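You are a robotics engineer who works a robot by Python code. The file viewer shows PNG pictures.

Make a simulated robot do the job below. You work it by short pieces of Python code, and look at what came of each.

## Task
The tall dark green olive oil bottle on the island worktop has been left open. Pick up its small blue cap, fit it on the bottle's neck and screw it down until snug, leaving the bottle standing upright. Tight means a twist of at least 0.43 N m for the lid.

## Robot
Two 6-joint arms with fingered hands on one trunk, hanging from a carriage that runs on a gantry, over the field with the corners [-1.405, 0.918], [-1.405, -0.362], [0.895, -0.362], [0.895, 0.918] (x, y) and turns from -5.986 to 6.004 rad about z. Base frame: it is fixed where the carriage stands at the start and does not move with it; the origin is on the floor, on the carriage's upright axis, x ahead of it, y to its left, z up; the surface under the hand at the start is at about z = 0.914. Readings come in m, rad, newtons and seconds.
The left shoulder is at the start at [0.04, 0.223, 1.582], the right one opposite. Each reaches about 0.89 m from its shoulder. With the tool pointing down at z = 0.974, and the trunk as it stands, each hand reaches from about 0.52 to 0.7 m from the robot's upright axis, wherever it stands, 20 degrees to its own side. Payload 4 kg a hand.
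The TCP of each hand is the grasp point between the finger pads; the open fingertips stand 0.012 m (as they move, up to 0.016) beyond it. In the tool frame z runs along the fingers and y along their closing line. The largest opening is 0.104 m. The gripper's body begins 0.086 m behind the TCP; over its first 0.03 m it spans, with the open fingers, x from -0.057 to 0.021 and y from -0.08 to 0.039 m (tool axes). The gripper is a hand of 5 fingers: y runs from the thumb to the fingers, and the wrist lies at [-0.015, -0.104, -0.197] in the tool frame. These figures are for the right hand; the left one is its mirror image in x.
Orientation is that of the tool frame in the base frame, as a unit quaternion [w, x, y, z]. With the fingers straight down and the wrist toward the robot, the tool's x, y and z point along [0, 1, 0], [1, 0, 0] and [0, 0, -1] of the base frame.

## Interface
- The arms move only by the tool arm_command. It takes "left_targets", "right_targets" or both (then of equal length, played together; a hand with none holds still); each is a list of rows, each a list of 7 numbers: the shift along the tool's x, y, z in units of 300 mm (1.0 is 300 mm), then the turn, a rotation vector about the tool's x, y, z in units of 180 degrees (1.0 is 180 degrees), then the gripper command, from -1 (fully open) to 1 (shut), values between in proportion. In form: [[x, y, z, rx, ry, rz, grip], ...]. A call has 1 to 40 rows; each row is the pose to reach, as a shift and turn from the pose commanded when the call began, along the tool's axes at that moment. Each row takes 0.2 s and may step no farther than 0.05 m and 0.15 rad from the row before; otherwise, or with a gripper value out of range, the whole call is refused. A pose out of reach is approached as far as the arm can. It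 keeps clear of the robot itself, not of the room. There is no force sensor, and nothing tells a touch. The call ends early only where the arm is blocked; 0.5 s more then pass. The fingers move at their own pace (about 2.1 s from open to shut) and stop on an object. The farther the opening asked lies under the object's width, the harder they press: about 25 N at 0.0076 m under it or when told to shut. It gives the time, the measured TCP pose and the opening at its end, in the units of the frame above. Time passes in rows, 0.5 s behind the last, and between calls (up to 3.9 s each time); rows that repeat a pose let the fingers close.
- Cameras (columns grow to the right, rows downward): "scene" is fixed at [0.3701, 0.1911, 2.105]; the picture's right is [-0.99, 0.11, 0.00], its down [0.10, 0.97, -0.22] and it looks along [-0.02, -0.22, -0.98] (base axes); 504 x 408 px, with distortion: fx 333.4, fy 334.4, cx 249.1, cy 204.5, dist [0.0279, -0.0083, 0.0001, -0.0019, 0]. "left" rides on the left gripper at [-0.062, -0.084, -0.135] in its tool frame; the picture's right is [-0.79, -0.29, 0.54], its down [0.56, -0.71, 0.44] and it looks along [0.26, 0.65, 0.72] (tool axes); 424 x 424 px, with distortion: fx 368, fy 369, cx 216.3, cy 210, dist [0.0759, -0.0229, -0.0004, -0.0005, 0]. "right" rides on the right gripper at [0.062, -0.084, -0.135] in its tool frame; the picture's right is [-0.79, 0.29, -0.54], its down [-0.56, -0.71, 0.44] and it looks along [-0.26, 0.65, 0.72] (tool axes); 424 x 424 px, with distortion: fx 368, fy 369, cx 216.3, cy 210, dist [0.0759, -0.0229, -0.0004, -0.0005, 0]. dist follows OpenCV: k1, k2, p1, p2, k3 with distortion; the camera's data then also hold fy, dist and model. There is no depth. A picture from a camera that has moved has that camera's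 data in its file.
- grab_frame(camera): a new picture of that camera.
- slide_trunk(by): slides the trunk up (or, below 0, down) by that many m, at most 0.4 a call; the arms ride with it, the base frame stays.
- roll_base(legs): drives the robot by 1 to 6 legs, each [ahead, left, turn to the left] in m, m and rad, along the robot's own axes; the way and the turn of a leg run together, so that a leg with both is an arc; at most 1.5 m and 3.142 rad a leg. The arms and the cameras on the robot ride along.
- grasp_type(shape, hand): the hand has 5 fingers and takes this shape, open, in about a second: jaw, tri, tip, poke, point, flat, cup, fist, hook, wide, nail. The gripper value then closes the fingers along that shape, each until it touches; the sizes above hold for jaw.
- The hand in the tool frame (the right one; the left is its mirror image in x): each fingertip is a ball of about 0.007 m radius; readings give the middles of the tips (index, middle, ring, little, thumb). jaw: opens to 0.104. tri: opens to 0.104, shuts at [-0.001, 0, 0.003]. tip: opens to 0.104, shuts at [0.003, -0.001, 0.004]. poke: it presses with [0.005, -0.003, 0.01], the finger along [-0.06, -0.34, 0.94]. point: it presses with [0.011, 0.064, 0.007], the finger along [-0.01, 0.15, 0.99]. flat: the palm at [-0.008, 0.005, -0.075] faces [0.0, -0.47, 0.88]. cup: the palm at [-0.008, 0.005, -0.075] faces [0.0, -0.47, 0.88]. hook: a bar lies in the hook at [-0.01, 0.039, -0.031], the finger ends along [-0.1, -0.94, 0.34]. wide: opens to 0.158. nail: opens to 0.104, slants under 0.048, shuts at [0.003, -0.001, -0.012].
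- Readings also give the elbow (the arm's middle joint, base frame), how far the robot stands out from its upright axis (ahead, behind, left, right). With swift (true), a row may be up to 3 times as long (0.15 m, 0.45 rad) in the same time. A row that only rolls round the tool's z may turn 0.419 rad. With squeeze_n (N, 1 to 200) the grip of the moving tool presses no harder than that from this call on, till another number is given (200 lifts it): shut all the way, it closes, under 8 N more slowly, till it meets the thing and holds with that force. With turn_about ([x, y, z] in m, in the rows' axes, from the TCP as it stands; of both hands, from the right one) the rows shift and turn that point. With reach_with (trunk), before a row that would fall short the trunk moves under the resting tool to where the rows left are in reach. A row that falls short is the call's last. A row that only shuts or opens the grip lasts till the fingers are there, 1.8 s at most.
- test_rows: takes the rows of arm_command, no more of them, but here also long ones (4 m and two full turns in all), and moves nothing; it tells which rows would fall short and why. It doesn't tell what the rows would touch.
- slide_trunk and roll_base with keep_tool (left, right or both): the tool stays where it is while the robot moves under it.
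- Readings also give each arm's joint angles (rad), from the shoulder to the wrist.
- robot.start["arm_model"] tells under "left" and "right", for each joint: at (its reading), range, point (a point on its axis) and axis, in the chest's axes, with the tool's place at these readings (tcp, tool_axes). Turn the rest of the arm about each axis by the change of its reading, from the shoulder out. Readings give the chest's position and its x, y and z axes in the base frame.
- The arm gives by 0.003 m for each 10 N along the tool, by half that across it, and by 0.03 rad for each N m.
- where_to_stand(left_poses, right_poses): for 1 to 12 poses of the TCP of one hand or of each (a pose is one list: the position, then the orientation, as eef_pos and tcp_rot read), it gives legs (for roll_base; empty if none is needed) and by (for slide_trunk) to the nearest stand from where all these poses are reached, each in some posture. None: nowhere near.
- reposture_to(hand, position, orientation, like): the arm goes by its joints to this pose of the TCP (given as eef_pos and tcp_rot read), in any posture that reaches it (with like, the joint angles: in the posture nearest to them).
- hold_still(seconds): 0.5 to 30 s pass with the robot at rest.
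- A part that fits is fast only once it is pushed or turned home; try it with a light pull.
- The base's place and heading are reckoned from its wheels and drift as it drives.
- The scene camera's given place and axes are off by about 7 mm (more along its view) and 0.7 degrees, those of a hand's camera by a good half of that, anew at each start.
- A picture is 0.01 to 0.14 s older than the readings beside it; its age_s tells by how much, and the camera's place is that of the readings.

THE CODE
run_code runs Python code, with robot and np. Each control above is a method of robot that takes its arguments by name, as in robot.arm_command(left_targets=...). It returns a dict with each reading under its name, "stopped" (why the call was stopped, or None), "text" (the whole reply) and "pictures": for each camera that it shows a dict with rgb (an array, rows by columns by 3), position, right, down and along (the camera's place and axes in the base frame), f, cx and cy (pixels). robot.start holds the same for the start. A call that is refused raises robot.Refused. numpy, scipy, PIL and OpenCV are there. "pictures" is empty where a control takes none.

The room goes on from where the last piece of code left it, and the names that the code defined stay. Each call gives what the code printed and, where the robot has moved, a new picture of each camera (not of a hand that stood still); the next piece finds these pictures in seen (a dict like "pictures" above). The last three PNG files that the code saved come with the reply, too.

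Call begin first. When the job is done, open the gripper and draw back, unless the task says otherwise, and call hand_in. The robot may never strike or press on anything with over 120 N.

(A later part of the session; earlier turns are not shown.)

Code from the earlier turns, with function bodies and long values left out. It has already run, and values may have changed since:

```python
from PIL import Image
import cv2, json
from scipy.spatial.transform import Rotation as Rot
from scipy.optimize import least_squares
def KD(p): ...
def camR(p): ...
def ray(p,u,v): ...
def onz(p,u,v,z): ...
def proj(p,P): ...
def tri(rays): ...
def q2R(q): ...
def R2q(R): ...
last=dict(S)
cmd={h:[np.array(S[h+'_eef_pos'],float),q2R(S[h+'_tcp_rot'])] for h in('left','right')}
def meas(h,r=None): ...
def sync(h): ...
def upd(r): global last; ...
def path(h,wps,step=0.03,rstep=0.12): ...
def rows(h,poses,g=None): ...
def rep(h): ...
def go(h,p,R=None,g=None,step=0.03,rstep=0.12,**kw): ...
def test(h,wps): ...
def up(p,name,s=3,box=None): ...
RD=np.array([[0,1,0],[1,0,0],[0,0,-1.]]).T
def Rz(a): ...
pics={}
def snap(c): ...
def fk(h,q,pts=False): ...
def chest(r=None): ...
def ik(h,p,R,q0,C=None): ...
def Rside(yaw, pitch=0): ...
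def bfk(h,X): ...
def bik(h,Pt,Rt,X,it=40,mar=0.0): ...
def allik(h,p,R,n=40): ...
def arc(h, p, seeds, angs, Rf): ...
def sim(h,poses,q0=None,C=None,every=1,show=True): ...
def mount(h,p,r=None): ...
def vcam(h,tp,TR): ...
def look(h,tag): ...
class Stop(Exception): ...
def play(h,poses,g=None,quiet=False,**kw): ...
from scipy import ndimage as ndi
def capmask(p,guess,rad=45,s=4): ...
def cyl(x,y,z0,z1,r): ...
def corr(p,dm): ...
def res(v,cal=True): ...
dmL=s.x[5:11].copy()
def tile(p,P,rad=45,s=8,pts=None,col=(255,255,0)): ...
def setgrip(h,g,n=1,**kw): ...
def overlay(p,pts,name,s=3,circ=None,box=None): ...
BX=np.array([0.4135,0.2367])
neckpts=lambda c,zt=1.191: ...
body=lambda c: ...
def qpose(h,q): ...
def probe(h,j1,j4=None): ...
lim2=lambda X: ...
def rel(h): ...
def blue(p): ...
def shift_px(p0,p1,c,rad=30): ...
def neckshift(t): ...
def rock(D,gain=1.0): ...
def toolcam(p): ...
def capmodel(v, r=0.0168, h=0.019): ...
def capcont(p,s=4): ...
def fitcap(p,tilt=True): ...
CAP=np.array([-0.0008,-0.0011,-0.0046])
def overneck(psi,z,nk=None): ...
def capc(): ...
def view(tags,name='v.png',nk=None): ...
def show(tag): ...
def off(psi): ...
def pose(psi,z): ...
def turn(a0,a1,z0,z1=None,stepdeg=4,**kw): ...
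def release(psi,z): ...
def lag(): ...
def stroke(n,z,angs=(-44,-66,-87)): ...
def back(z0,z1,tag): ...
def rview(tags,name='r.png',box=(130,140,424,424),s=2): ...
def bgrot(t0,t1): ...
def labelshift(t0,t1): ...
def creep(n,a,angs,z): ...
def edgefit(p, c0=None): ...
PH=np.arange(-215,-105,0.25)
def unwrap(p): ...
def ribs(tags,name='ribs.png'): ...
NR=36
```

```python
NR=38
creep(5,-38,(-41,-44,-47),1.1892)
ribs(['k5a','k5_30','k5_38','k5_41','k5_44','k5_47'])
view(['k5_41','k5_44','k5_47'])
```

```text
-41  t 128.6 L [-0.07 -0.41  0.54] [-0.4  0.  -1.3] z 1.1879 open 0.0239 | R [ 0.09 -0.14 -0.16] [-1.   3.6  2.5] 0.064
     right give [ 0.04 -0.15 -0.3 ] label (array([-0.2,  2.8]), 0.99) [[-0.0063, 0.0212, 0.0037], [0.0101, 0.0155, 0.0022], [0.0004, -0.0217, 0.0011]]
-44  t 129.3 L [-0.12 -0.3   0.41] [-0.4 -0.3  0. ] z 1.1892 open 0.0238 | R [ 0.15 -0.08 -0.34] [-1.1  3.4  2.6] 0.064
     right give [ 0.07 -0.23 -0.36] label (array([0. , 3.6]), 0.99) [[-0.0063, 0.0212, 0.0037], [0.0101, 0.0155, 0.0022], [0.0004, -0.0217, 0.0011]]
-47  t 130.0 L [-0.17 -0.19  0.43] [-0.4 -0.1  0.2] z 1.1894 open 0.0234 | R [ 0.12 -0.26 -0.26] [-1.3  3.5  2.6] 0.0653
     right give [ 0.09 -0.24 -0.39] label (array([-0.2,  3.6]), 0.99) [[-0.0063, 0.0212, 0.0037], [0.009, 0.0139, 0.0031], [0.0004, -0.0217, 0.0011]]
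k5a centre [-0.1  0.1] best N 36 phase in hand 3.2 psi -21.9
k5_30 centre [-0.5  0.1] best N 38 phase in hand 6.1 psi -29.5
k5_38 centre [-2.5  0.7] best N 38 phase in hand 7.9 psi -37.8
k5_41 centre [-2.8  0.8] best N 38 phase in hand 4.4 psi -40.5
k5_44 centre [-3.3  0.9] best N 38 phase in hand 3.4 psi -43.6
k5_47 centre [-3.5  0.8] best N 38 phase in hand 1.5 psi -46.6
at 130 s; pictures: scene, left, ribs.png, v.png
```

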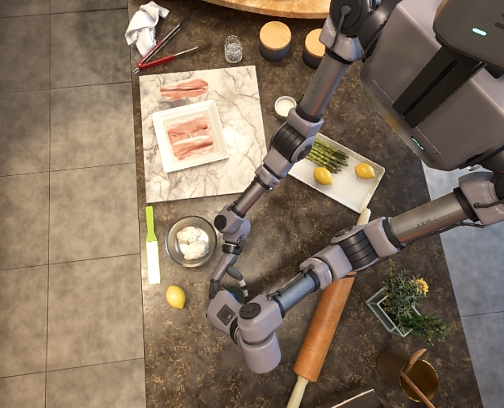

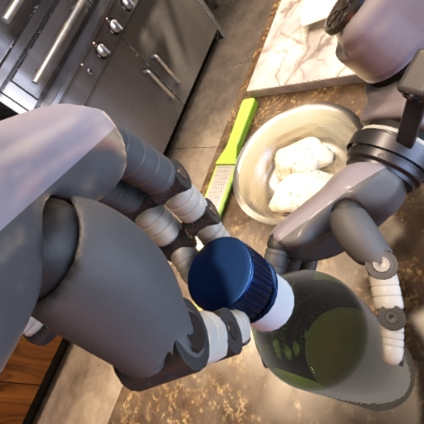

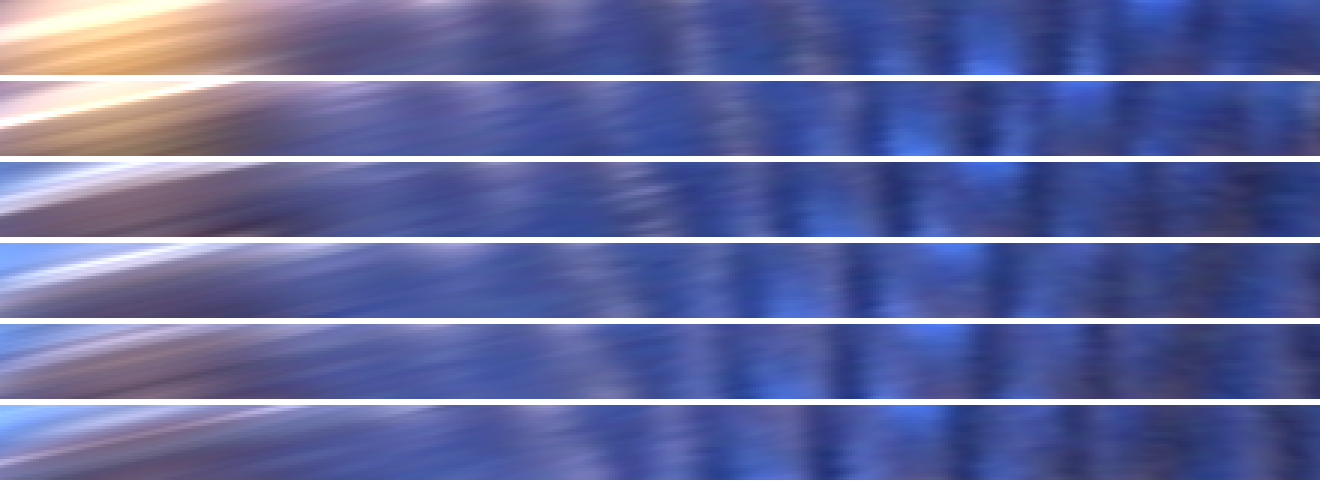

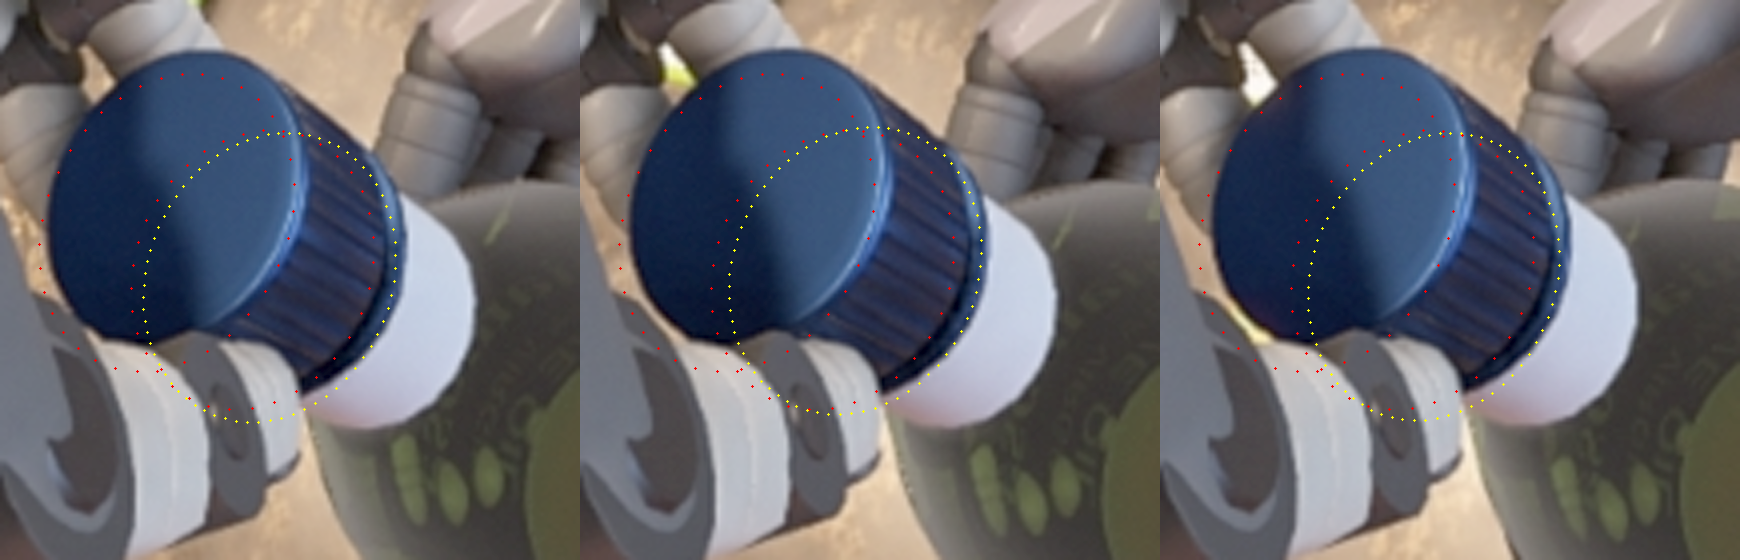

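```python
def bgrotL(t0,t1):
    a=cv2.cvtColor(pics[t0]['rgb'],cv2.COLOR_RGB2GRAY); b=cv2.cvtColor(pics[t1]['rgb'],cv2.COLOR_RGB2GRAY)
    m=np.zeros_like(a); cv2.fillPoly(m,[np.array([[10,8],[240,8],[225,100],[170,120],[120,95],[10,85]])],255)
    nrm=lambda g:np.clip((g-cv2.GaussianBlur(g.astype(np.float32),(0,0),8))*3+128,0,255).astype(np.uint8)
    a,b=nrm(a),nrm(b)
    P=cv2.goodFeaturesToTrack(a,80,0.03,6,mask=m); Q,st,_=cv2.calcOpticalFlowPyrLK(a,b,P,None,winSize=(21,21))
    P,Q=P[st[:,0]==1,0],Q[st[:,0]==1,0]; d=Q-P; ok=np.linalg.norm(d-np.median(d,0),axis=1)<1.5
    A=np.array([ray(pics[t0],*map(float,x))[1] for x in P[ok]]);B=np.array([ray(pics[t0],*map(float,x))[1] for x in Q[ok]])
    return np.degrees(Rot.align_vectors(A,B)[0].as_rotvec()).round(2)
Z=1.1895
release(-47,Z); look('left','x0'); look('right','rx0'); print('after release: left',bgrotL('k5_47','x0'),'right',bgrot('rk5a','rx0'))
def run(name,sq,angs=(-30,-38),a0=-47):
    turn(a0,-22,Z,stepdeg=7,quiet=True)
    if sq: setgrip('left',1.0,6,squeeze_n=sq)
    look('left',name+'a'); look('right','r'+name+'a'); a=-22
    for b in angs:
        turn(a,b,Z,stepdeg=3,quiet=True); a=b; look('left',f'{name}_{-b}'); look('right',f'r{name}_{-b}')
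        if sq: print(name,b,'right give',bgrot('r'+name+'a',f'r{name}_{-b}'),'left lag',bgrotL(f'free_{-b}',f'{name}_{-b}'),'label',labelshift('r'+name+'a',f'r{name}_{-b}')[0],'open',last['left_opening'])
    if sq: release(a,Z)
run('free',0)
run('f6',6,a0=-38); run('f12',12,a0=-38)
print('full:',[bgrotL(f'free_{b}',f'k5_{b}') for b in(30,38)])
ribs(['freea','f6a','f6_30','f6_38','f12a','f12_30','f12_38'])
```

```text
left g 0.0 open 0.053 [[-0.0085, 0.0337, 0.0042], [0.0109, 0.0329, 0.0027], [0.0264, -0.0074, -0.056], [0.0422, -0.0095, -0.0622], [-0.0001, -0.034, 0.0032]]
after release: left [-0.   -0.   -0.63] right [-0.04 -0.04 -0.01]
left g 1.0 open 0.0283 [[-0.0067, 0.0202, 0.004], [0.0096, 0.0165, 0.004], [0.0274, -0.0054, -0.063], [0.0424, -0.0083, -0.0677], [-0.0004, -0.0239, 0.003]]
f6 -30 right give [ 0.08 -0.07 -0.17] left lag [ 0.19 -0.06  0.31] label [-0.4  1.4] open 0.0272
f6 -38 right give [ 0.02 -0.2  -0.11] left lag [ 0.14 -0.24  0.24] label [0.  2.4] open 0.027
left g 0.0 open 0.0518 [[-0.0085, 0.0332, 0.004], [0.0098, 0.0339, 0.0038], [0.026, -0.007, -0.0564], [0.042, -0.0102, -0.0623], [0.0002, -0.0336, 0.0027]]
left g 1.0 open 0.0244 [[-0.007, 0.0198, 0.0037], [0.0103, 0.016, 0.0039], [0.0267, -0.0045, -0.0648], [0.0421, -0.009, -0.0689], [-0.0004, -0.0238, 0.0036]]
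f12 -30 right give [-0.04 -0.15 -0.27] left lag [ 0.01 -0.01  0.37] label [0.  1.4] open 0.0252
f12 -38 right give [ 0.01 -0.09 -0.29] left lag [-0.07 -0.08  0.25] label [0.  1.6] open 0.0254
left g 0.0 open 0.0518 [[-0.0085, 0.032, 0.0032], [0.0107, 0.0321, 0.004], [0.0259, -0.0068, -0.0564], [0.042, -0.0102, -0.0618], [0.0, -0.0341, 0.0031]]
full: [array([ 0.08, -0.18,  0.65]), array([-0.18, -0.1 ,  0.19])]
freea centre [-0.5 -1.8] best N 36 phase in hand 8.0 psi -21.9
f6a centre [-0.8 -1.3] best N 36 phase in hand 7.9 psi -21.9
f6_30 centre [-1.4 -0.9] best N 37 phase in hand 9.4 psi -29.8
f6_38 centre [-2.5 -0.2] best N 38 phase in hand 0.5 psi -37.5
f12a centre [-0.3 -0.9] best N 36 phase in hand 7.9 psi -22.0
f12_30 centre [-1.3 -0.2] best N 36 phase in hand 0.4 psi -29.8
f12_38 centre [-2.2 -0.3] best N 37 phase in hand 1.6 psi -37.6
at 153 s; pictures: scene, left, ribs.png
```

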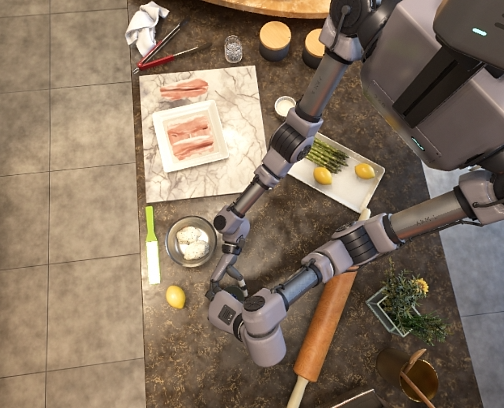

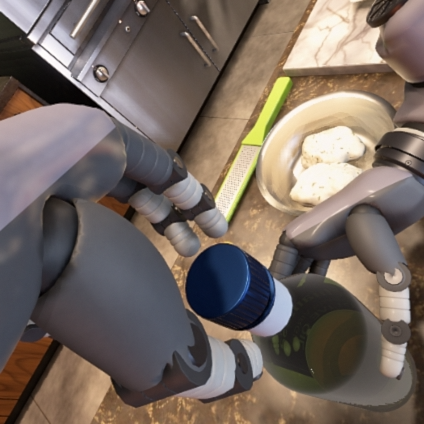

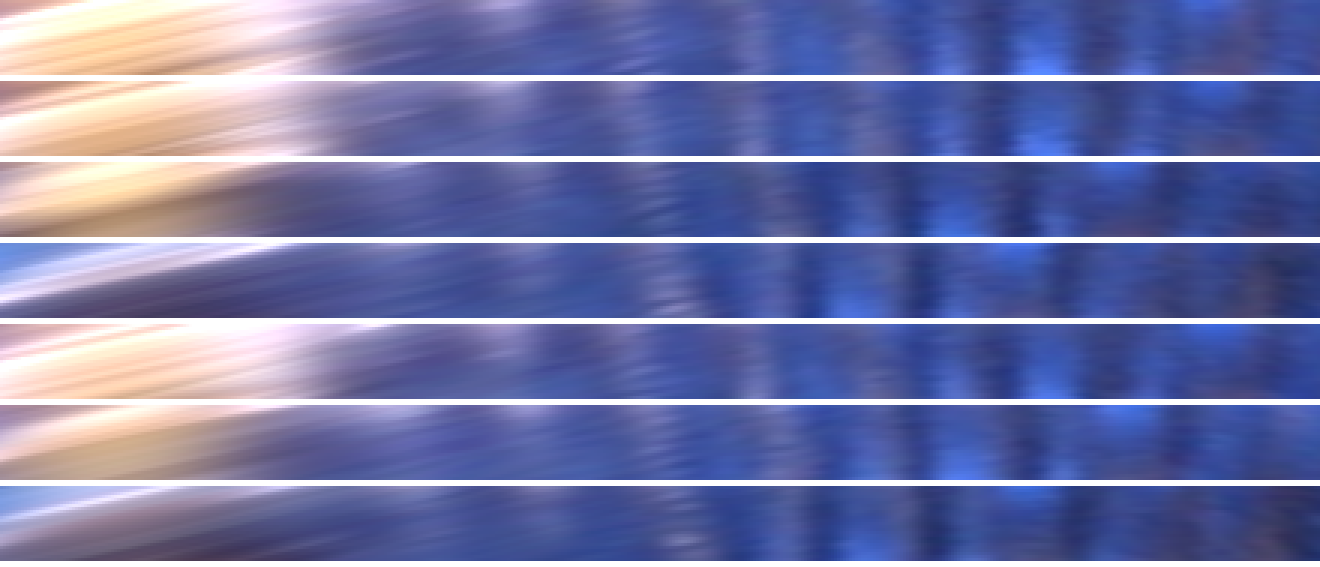

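```python
def phase(t):
    U,v=unwrap(pics[t]); sel=(PH>-190)&(PH<-125); g=np.log(U[5:18,:,0].mean(0)+8); g=(g-ndi.gaussian_filter1d(g,30))[sel]*np.hanning(sel.sum())
    F=(g*np.exp(-1j*NR*np.radians(PH[sel]))).sum(); psi=np.degrees(np.arctan2(*pics[t]['tcp'][1][[1,0],1]))
    return ((-np.degrees(np.angle(F))/NR)-(psi+22))%(360/NR),v*1000
def tighten(name,a,angs,z,maxgive=0.85):
    for b in angs:
        turn(a,b,z,stepdeg=2,quiet=True); a=b; t=f'{name}_{-b}'; look('left',t); look('right','r'+t)
        gv=bgrot('r'+name+'a','r'+t); ph,v=phase(t); p,R=meas('left')
        print(b,'R give',gv,'L lag %.2f'%np.degrees(Rot.from_matrix(R@cmd['left'][1].T).as_rotvec())[2],'label',labelshift('r'+name+'a','r'+t)[0],'cap angle %.1f'%ph,'centre',v.round(1),'open',last['left_opening'],'perr',((p-cmd['left'][0])*1000).round(1))
        if abs(gv[2])>maxgive or abs(v[0])>6: break
    return a
turn(-38,-22,Z,stepdeg=7,quiet=True); look('left','g6o'); print(phase('g6o'))
setgrip('left',1.0,6,squeeze_n=200)
for i in range(2): setgrip('left',1.0,5)
look('left','g6a'); look('right','rg6a'); print(phase('g6a'))
a=tighten('g6',-22,range(-26,-63,-4),Z)
view(['g6a','g6_42',f'g6_{-a}'])
```

```text
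(np.float64(8.302373107763009), array([-1.0177, -0.6637]))
left g 1.0 open 0.0219 [[-0.0063, 0.0195, 0.0033], [0.0101, 0.0144, 0.0041], [0.0271, -0.0058, -0.0646], [0.0434, -0.0084, -0.0697], [0.0008, -0.0228, 0.003]]
left g 1.0 open 0.0207 [[-0.0071, 0.019, 0.0048], [0.0101, 0.0144, 0.0041], [0.0276, -0.0054, -0.0656], [0.0434, -0.0074, -0.0713], [0.0008, -0.0228, 0.003]]
left g 1.0 open 0.0207 [[-0.0071, 0.019, 0.0048], [0.0101, 0.0144, 0.0041], [0.0276, -0.0054, -0.0656], [0.0434, -0.0074, -0.0713], [0.0008, -0.0228, 0.003]]
(np.float64(8.230230321987458), array([-0.9904, -0.341 ]))
-26 R give [ 0.02 -0.11 -0.07] L lag 0.42 label [-0.2  1.2] cap angle 8.7 centre [-1.8 -0.1] open 0.0205 perr [-0.6 -0.4 -1.4]
-30 R give [ 0.   -0.15 -0.19] L lag 0.57 label [-0.4  2. ] cap angle 9.0 centre [-2.5  0.3] open 0.02 perr [-0.4 -0.2 -1.3]
-34 R give [ 0.05 -0.26 -0.15] L lag 0.62 label [-0.4  4.4] cap angle 9.4 centre [-3.7  0.2] open 0.0192 perr [-2.5 -0.1 -0.7]
-38 R give [ 0.03 -0.29 -0.17] L lag 0.21 label [-0.2  5.8] cap angle 0.4 centre [-5.   0.6] open 0.0192 perr [-2.1 -0.  -0.6]
-42 R give [ 0.02 -0.24 -0.14] L lag 0.26 label [-0.2  6.2] cap angle 0.7 centre [-6.   1.6] open 0.0191 perr [-0.7  1.  -1.2]
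-46 R give [ 0.03 -0.22 -0.26] L lag 0.92 label [-0.4  8. ] cap angle 1.3 centre [-6.2  1.9] open 0.0192 perr [ 0.1  0.2 -1. ]
at 165 s; pictures: scene, left, v.png
```

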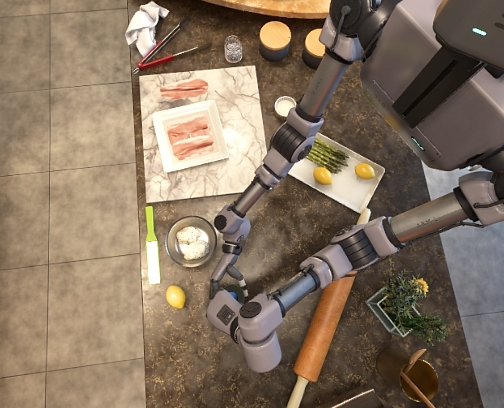

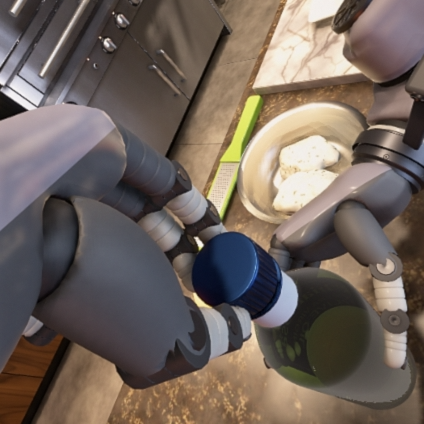

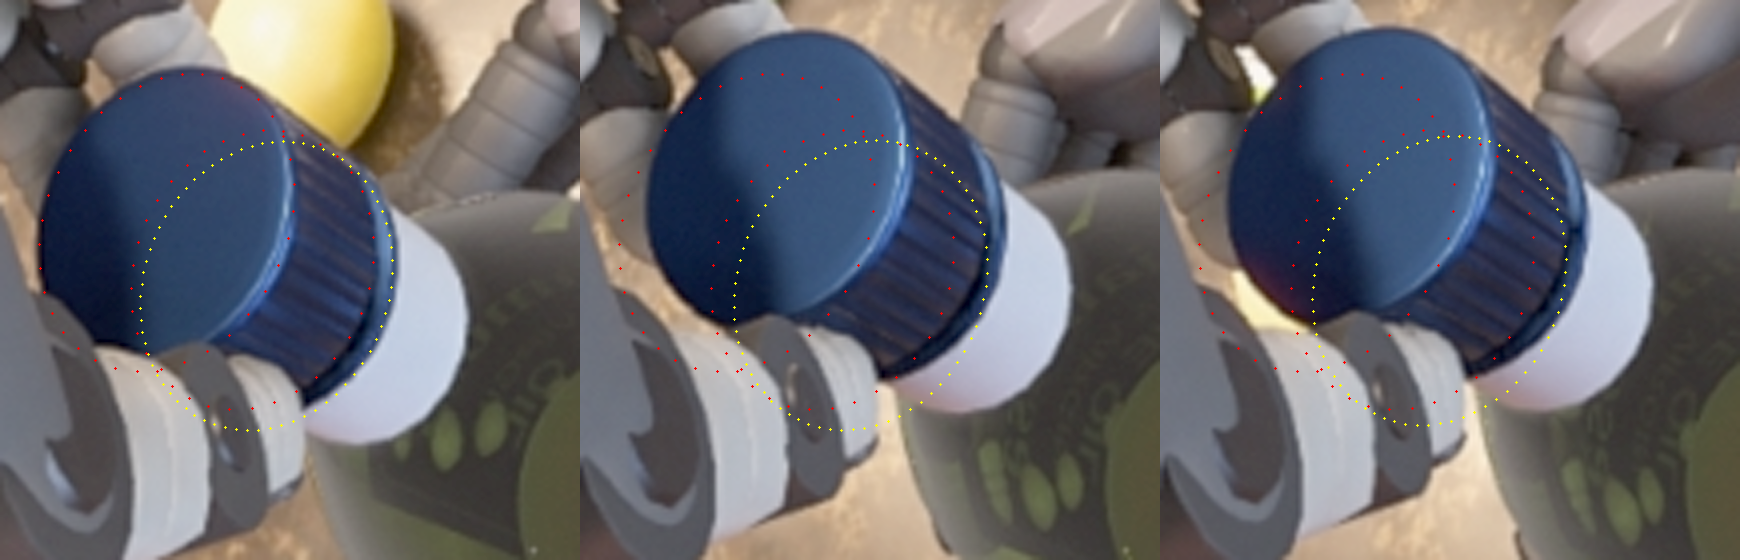

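```python
setgrip('left',0.0,2); look('left','g6r'); look('right','rg6r'); lag()
print('spring-back left',bgrotL('g6_46','g6r'),'right',bgrot('rg6_46','rg6r'),'label',labelshift('rg6a','rg6r'),labelshift('rk2a','rg6r'))
turn(-46,-22,Z,stepdeg=7,quiet=True); look('left','g7o'); print(phase('g7o'))
ribs(['o5','freea','g6o','g7o'])
view(['g6r','g7o'])
```

```text
left g 0.0 open 0.0523 [[-0.009, 0.0331, 0.0035], [0.0093, 0.0328, 0.0045], [0.0257, -0.0082, -0.0557], [0.0418, -0.0097, -0.0617], [-0.0001, -0.0342, 0.0035]]
  t 167.1 L [-0.08 -0.4   0.2 ] [-1.7 -1.7 -2.6] z 1.1869 open 0.0523 | R [-0.06 -0.02  0.19] [ 0.7  2.5 -0.2] 0.0626
spring-back left [ 0.01  0.1  -0.66] right [-0.19  0.15  0.4 ] label (array([0.6, 4.4]), 0.98) (array([0.2, 6.2]), 0.96)
(np.float64(3.0861894406846697), array([-3.8722,  0.7403]))
o5 centre [ 0.2 -0.8] best N 36 phase in hand 2.7 psi -21.9
freea centre [-0.5 -1.8] best N 36 phase in hand 8.0 psi -21.9
g6o centre [-1.  -0.7] best N 36 phase in hand 8.4 psi -21.9
g7o centre [-3.9  0.7] best N 36 phase in hand 3.3 psi -21.8
at 168 s; pictures: scene, left, ribs.png, v.png
```

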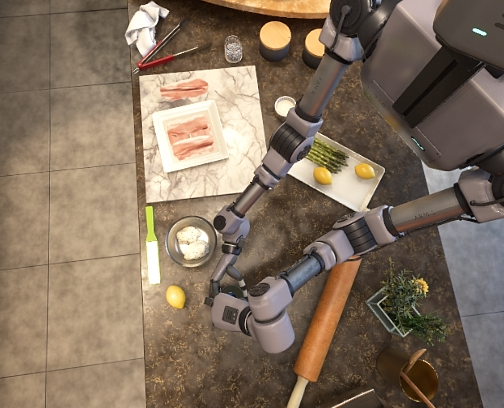

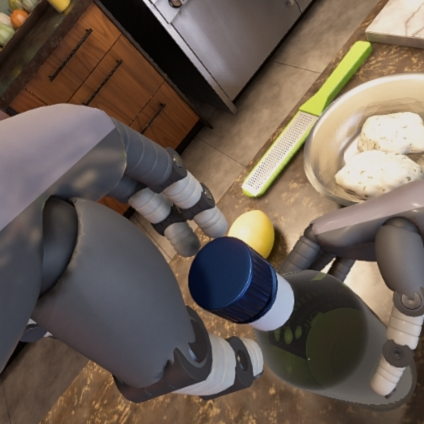

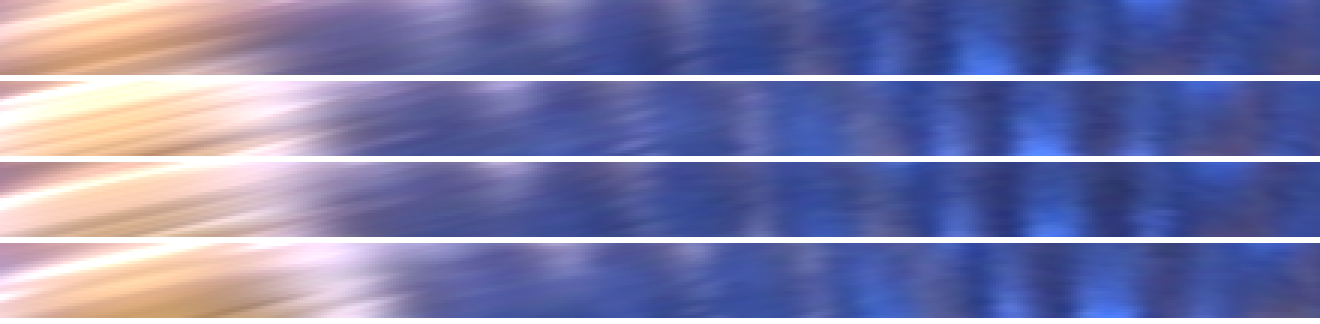

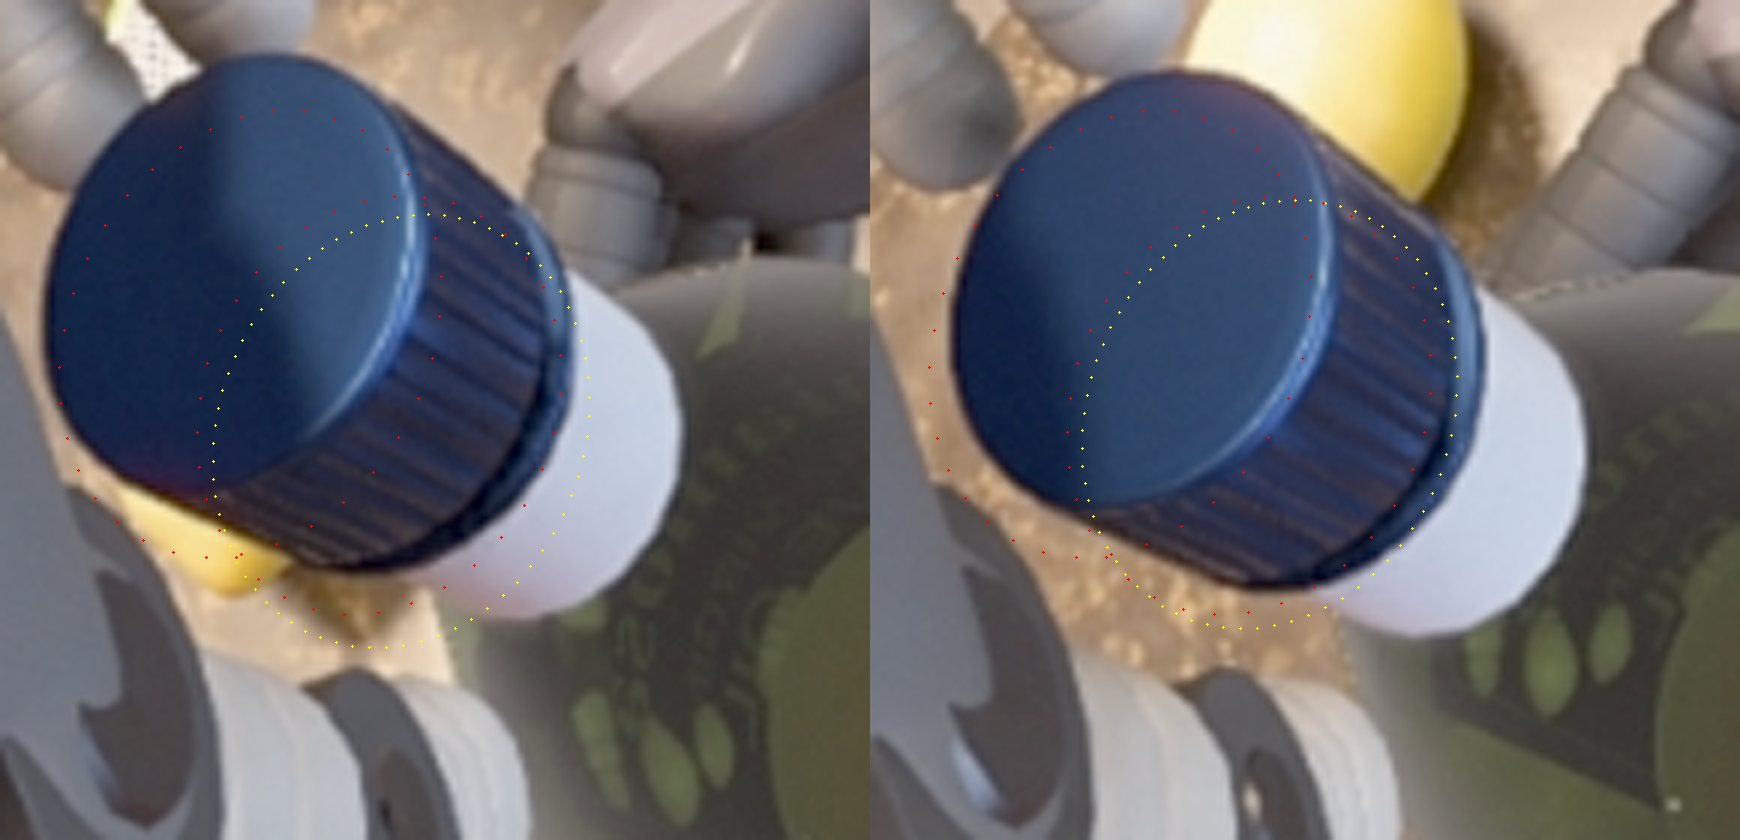

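```python
print(last['right_fingertips']); rep('right')
out=[]
for t in('o5','g7o'):
    q=corr(pics[t],dmL); im=cv2.resize(pics[t]['rgb'],None,fx=4,fy=4,interpolation=cv2.INTER_CUBIC)
    im=(255*(im/255.)**0.7).astype(np.uint8)
    for a in proj(q,np.vstack([body(BX)[:72],body(BX)[-72:]])): cv2.circle(im,tuple(((a+.5)*4).astype(int).tolist()),1,(255,255,0),-1)
    out.append(im[180*4:,190*4:])
Image.fromarray(np.hstack(out)).save('stance.png')
look('right','rg7o'); rview(['rk2a','rg6a','rg7o'],box=(0,0,424,424),s=1.5)
```

```text
[[0.0088, 0.0421, 0.0063], [-0.0098, 0.0416, 0.0046], [-0.0302, 0.0421, 0.0001], [-0.0508, 0.0406, -0.012], [-0.0003, -0.0362, 0.0031]]
right t 168.4 pos [0.4101 0.2412 1.0434] err [ 0.3667  2.7401 -0.1791] rerr(deg,base) [0.03 0.11 0.18] open 0.0622 q [0.476, -0.202, 0.0, 0.696, 1.714, -0.614, -0.618] elb [0.2037, -0.1631, 1.2625] stopped None
at 168 s; pictures: stance.png, r.png
```

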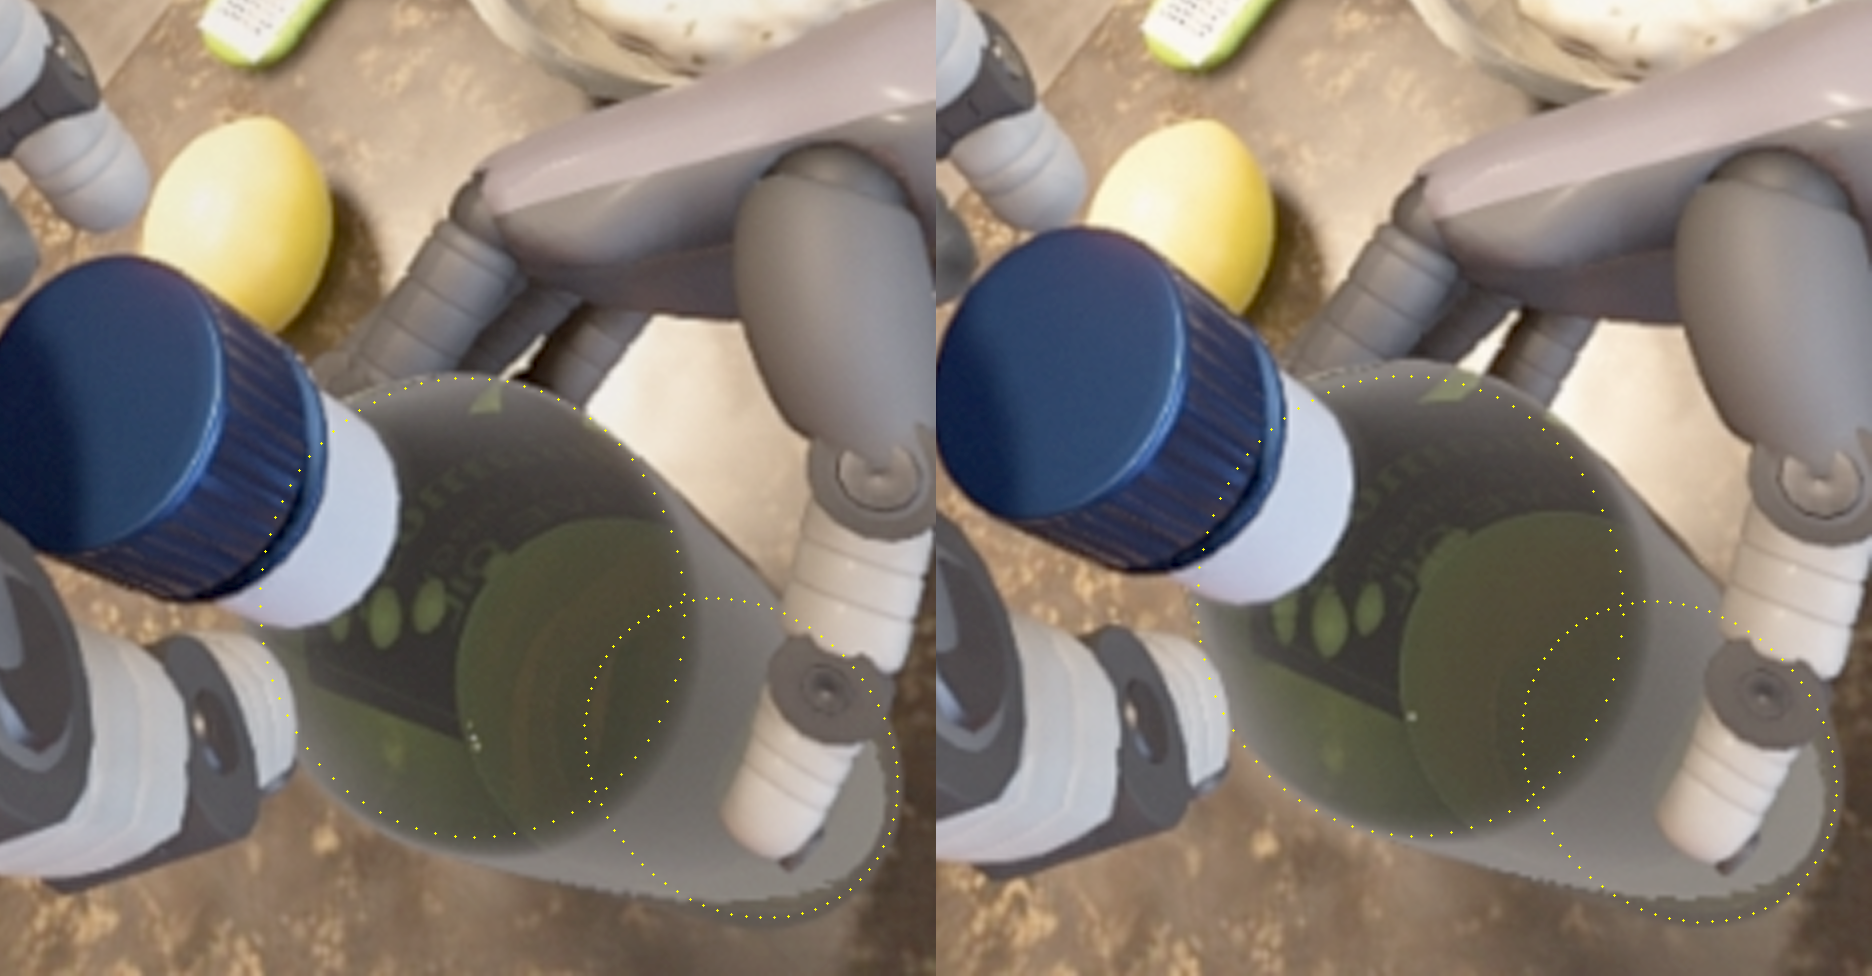

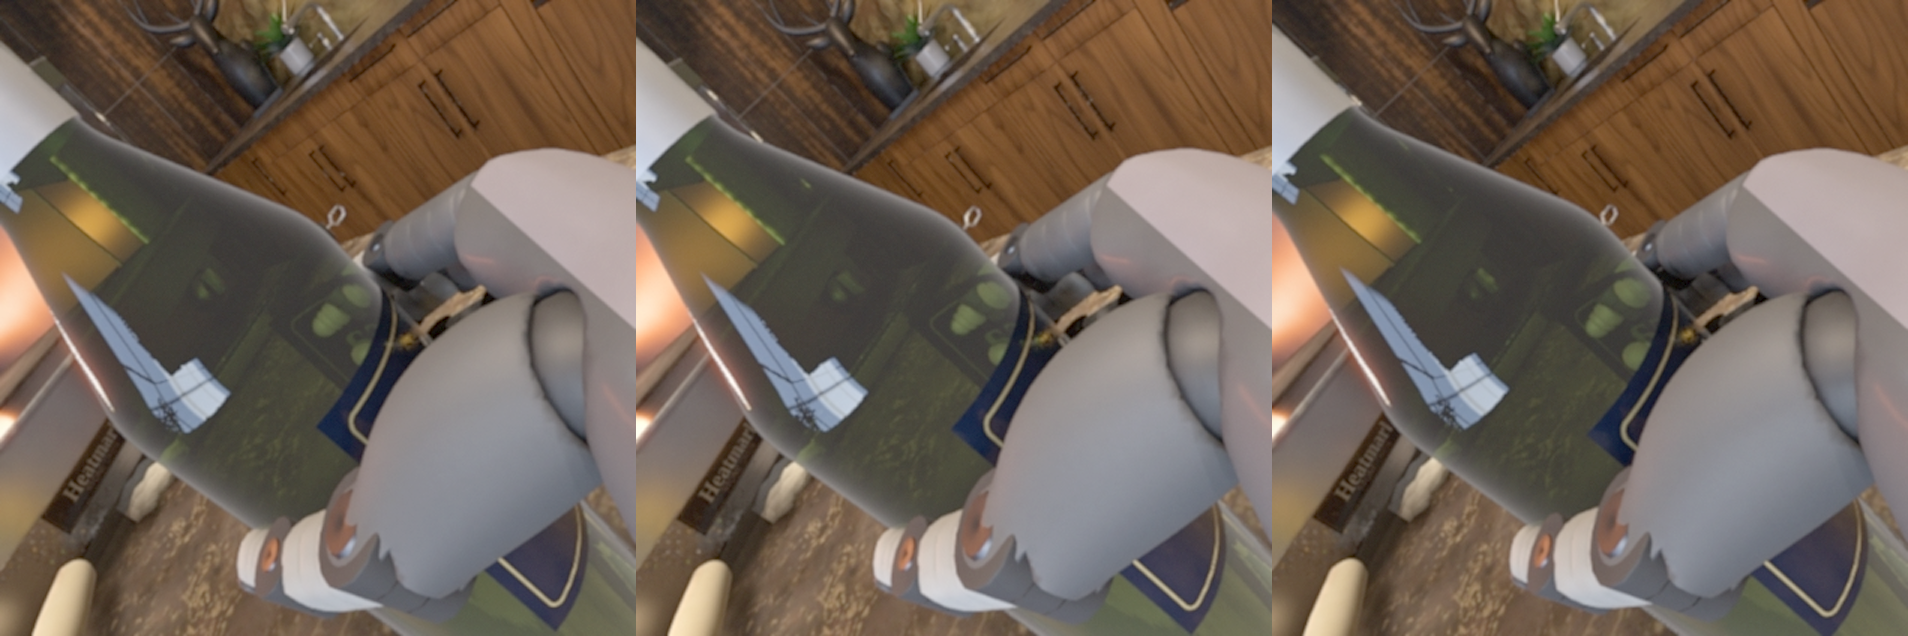

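```python
def capworld(t,ztop=1.194):
    v=edgefit(pics[t]); uv=proj(toolcam(pics[t]),[v[0],v[1],CAP[2]])[0]; return onz(corr(pics[t],dmL),*uv,ztop)
for t in('o5','freea','g6o','g7o'): print(t,capworld(t),pics[t]['tcp'][0])
NK=capworld('g7o')[:2]
GX=np.array([0.0040,-0.0008])
def pose(psi,z):
    R=Rz(psi)@RD; return np.array([NK[0],NK[1],z])-R@np.array([GX[0],GX[1],0])+off(psi),R
Z=1.1905
play('left',path('left',[pose(-24,Z)],0.003))
look('left','g7p'); print(phase('g7p'),capworld('g7p'))
view(['g7o','g7p'])
```

```text
o5 [0.4134 0.238  1.194 ] [0.4147 0.238  1.1895]
freea [0.4135 0.2395 1.194 ] [0.4155 0.2388 1.189 ]
g6o [0.4135 0.2371 1.194 ] [0.4154 0.2381 1.1883]
g7o [0.4128 0.2345 1.194 ] [0.4146 0.2392 1.189 ]
left t 169.5 pos [0.4113 0.2298 1.1898] err [-1.2866 -0.7458 -0.7   ] rerr(deg,base) [-0.06  0.1  -0.08] open 0.052 q [0.595, -0.258, 0.0, 1.485, 0.255, -1.644, -0.763] elb [0.0809, 0.1042, 1.2877] stopped None
(np.float64(4.846234085117575), array([4.8464, 1.1239])) [0.4142 0.2339 1.194 ]
at 169 s; pictures: scene, left, v.png
```

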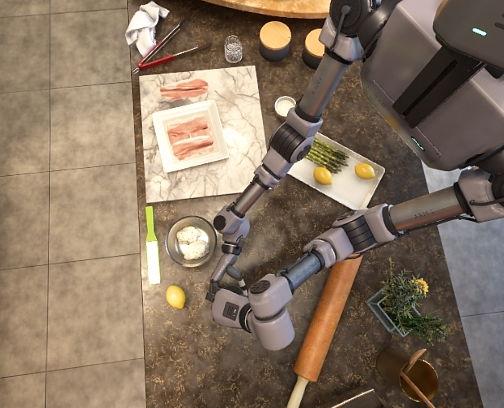

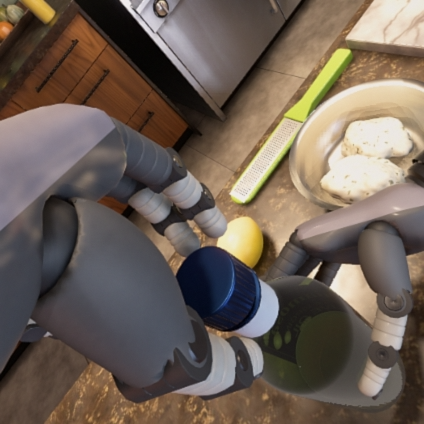

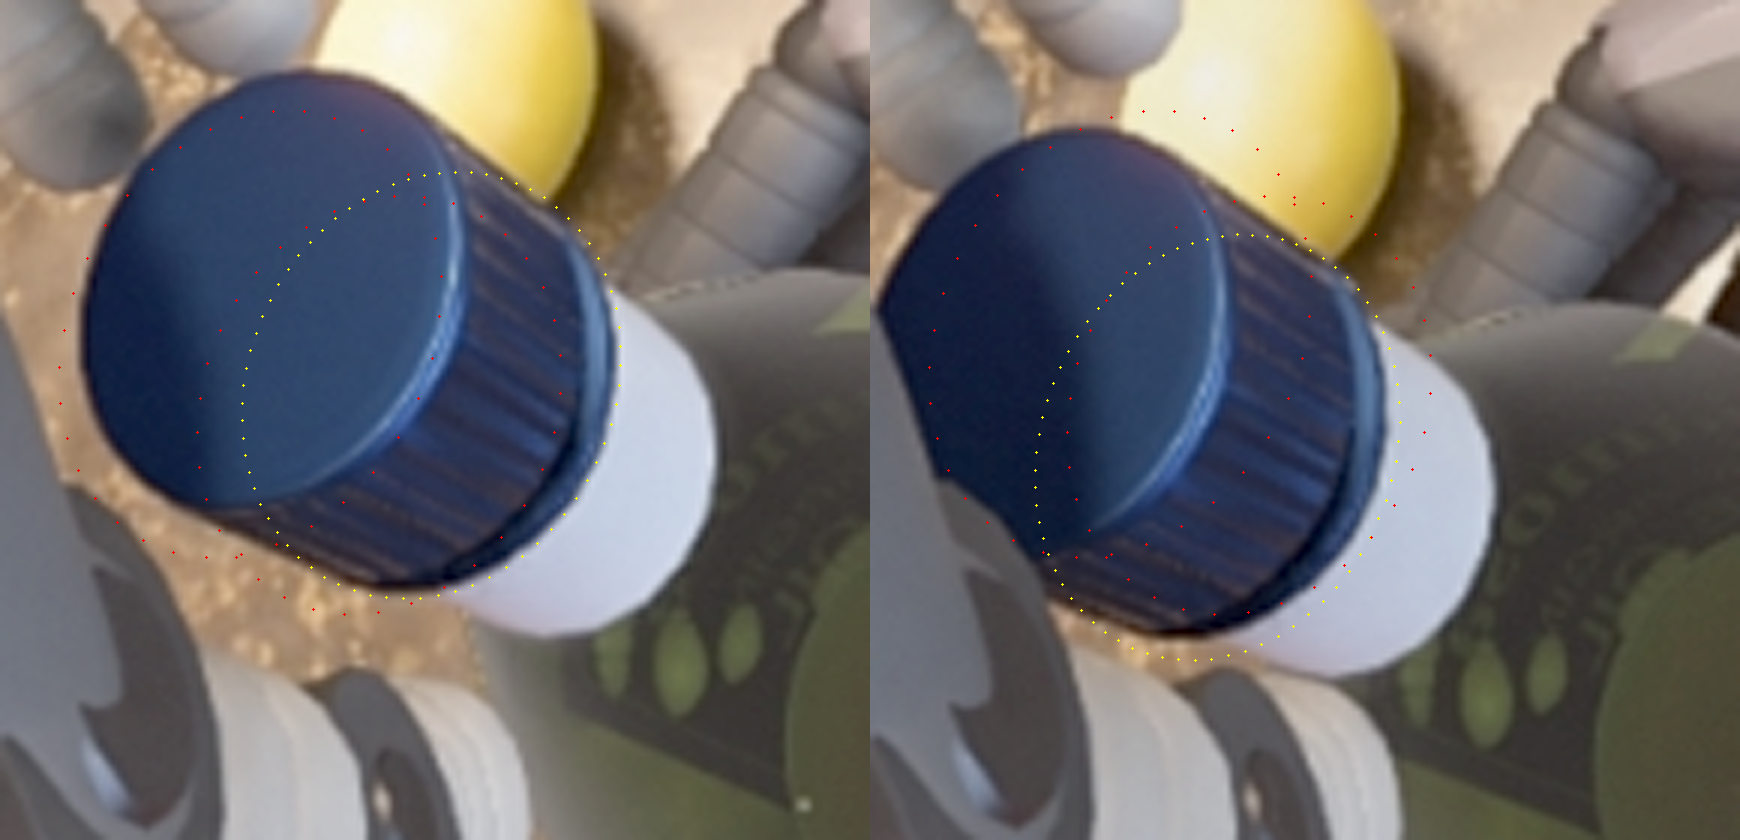

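```python
NK=NK+[0.001,-0.0004]
play('left',[pose(-24,Z)],quiet=True)
setgrip('left',1.0,6,squeeze_n=200)
for i in range(2): setgrip('left',1.0,5)
look('left','g7a'); look('right','rg7a'); print(phase('g7a')); lag()
def tighten(name,a,angs,z,maxgive=0.85,lo=-5,hi=8):
    for b in angs:
        turn(a,b,z,stepdeg=2,quiet=True); a=b; t=f'{name}_{-b}'; look('left',t); look('right','r'+t)
        gv=bgrot('r'+name+'a','r'+t); ph,v=phase(t); p,R=meas('left')
        print(b,'R give',gv,'L lag %.2f'%np.degrees(Rot.from_matrix(R@cmd['left'][1].T).as_rotvec())[2],'label',labelshift('r'+name+'a','r'+t)[0],'cap angle %.1f'%ph,'centre',v.round(1),'open',last['left_opening'],last['right_opening'],'perr',((p-cmd['left'][0])*1000).round(1))
        if abs(gv[2])>maxgive or not lo<v[0]<hi: break
    return a
a=tighten('g7',-24,range(-28,-49,-4),Z)
view(['g7a','g7_32',f'g7_{-a}'])
```

```text
left g 1.0 open 0.0261 [[-0.0073, 0.0189, 0.003], [0.0101, 0.0192, 0.0042], [0.0269, -0.0048, -0.0652], [0.0431, -0.0079, -0.0701], [-0.0003, -0.0214, 0.0026]]
left g 1.0 open 0.026 [[-0.0073, 0.0189, 0.003], [0.0101, 0.0192, 0.0042], [0.0269, -0.0048, -0.0652], [0.0431, -0.0079, -0.0701], [-0.0003, -0.0214, 0.0026]]
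left g 1.0 open 0.0256 [[-0.0073, 0.0189, 0.003], [0.0101, 0.0192, 0.0042], [0.0267, -0.0042, -0.0662], [0.0434, -0.0069, -0.0701], [-0.0003, -0.0214, 0.0026]]
(np.float64(4.013312950953263), array([ 5.8097, -0.3847]))
  t 175.7 L [-0.16  0.03 -0.08] [-1.8  0.3 -2.3] z 1.1882 open 0.0256 | R [-0.    0.03  0.01] [ 0.3  3.  -0.2] 0.0633
-28 R give [ 0.08  0.15 -0.13] L lag 0.10 label [-0.2  0.4] cap angle 4.7 centre [ 5.2 -0.6] open 0.0238 0.0636 perr [-1.1  0.8 -0.6]
-32 R give [ 0.05  0.05 -0.32] L lag 0.57 label [0.  1.2] cap angle 4.6 centre [ 4.7 -0.8] open 0.0232 0.0628 perr [ 0.6 -1.  -0.9]
-36 R give [ 0.04 -0.04 -0.4 ] L lag 0.26 label [-0.4  2.2] cap angle 4.9 centre [ 3.9 -0.3] open 0.0225 0.0627 perr [0.2 0.7 0.2]
-40 R give [ 0.04 -0.19 -0.47] L lag 0.67 label [-0.4  3.4] cap angle 6.5 centre [ 3.7 -0.2] open 0.0224 0.0623 perr [-1.8  0.1 -0.1]
-44 R give [ 0.12 -0.12 -0.55] L lag 0.67 label [-0.8  5.4] cap angle 8.4 centre [ 3.4 -0.3] open 0.0224 0.0624 perr [-1.8  0.2 -0.2]
-48 R give [ 0.15 -0.04 -0.65] L lag 0.82 label [-0.8  6.6] cap angle 3.2 centre [ 2.9 -0.1] open 0.0224 0.0622 perr [-1.3  0.  -0.1]
at 181 s; pictures: scene, left, v.png
```

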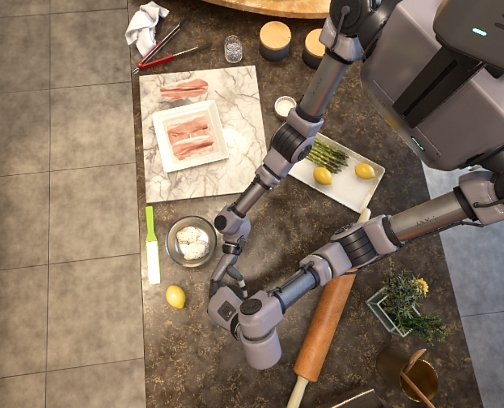

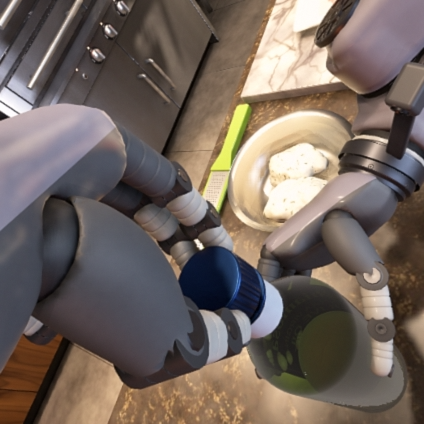

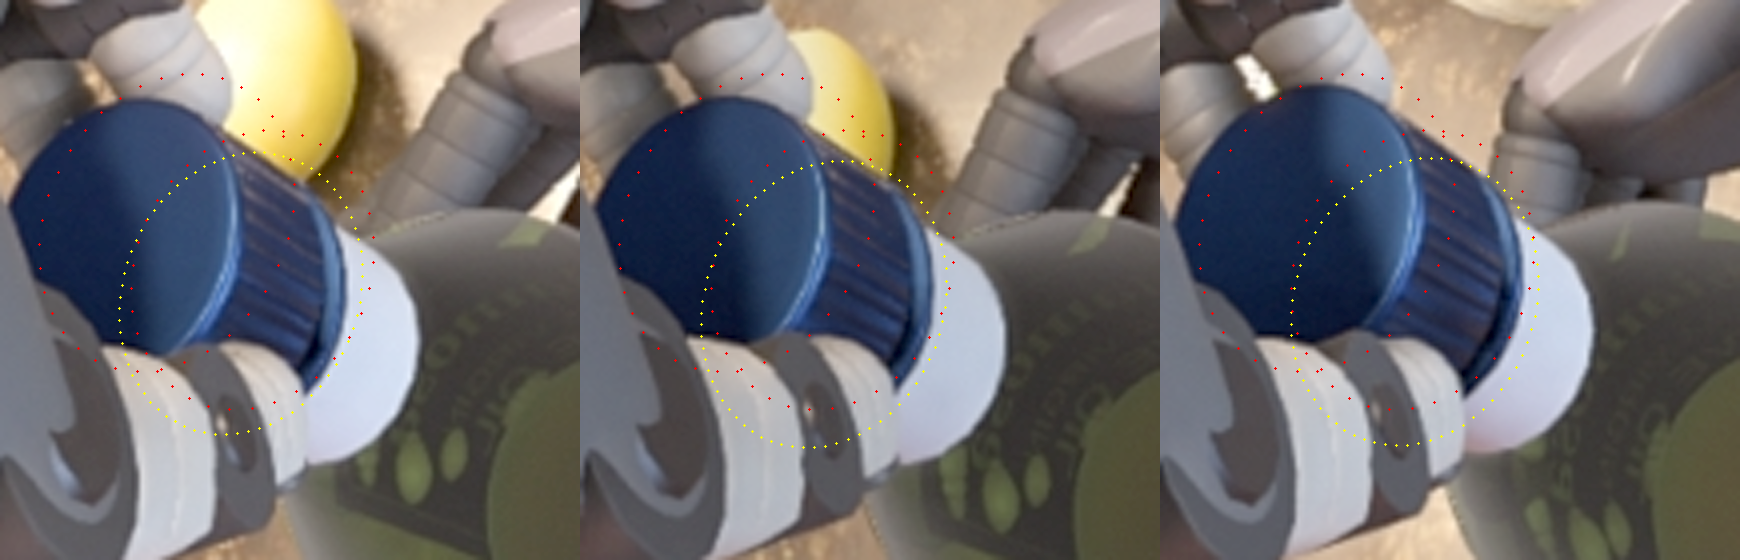

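```python
a=tighten('g7',a,range(-52,-73,-4),Z,maxgive=0.86,lo=-3)
view(['g7_48',f'g7_{-a}']); rview(['rg7a',f'rg7_{-a}'],box=(0,0,424,424),s=2)
```

```text
-52 R give [ 0.05 -0.23 -0.72] L lag 0.68 label [-1.4  9. ] cap angle 5.5 centre [ 2.6 -0. ] open 0.0225 0.0611 perr [-1.5 -0.2 -0.3]
-56 R give [ 0.05 -0.29 -0.77] L lag 0.80 label [-1.6  9. ] cap angle 6.5 centre [2.3 0.4] open 0.0225 0.0615 perr [ 0.6 -0.6 -1. ]
-60 R give [ 0.12 -0.33 -0.48] L lag 0.49 label [-1. 10.] cap angle 5.5 centre [0.5 0.3] open 0.0221 0.0611 perr [ 1.  -0.7 -1.1]
-64 R give [ 0.16 -0.41 -0.35] L lag 0.60 label [-1.  11.8] cap angle 5.3 centre [-1.1  0. ] open 0.0218 0.0597 perr [ 0.  -0.7 -1.4]
-68 R give [ 0.23 -0.39 -0.38] L lag 0.60 label [-1.2 12.8] cap angle 4.6 centre [-2.   0.1] open 0.0224 0.0617 perr [ 0.  -0.8 -1.2]
-72 R give [ 0.26 -0.35 -0.41] L lag 0.76 label [-2.2 14. ] cap angle 5.3 centre [-2.8  0.2] open 0.0224 0.0617 perr [-0.1 -1.  -1.1]
at 187 s; pictures: scene, left, v.png, r.png
```

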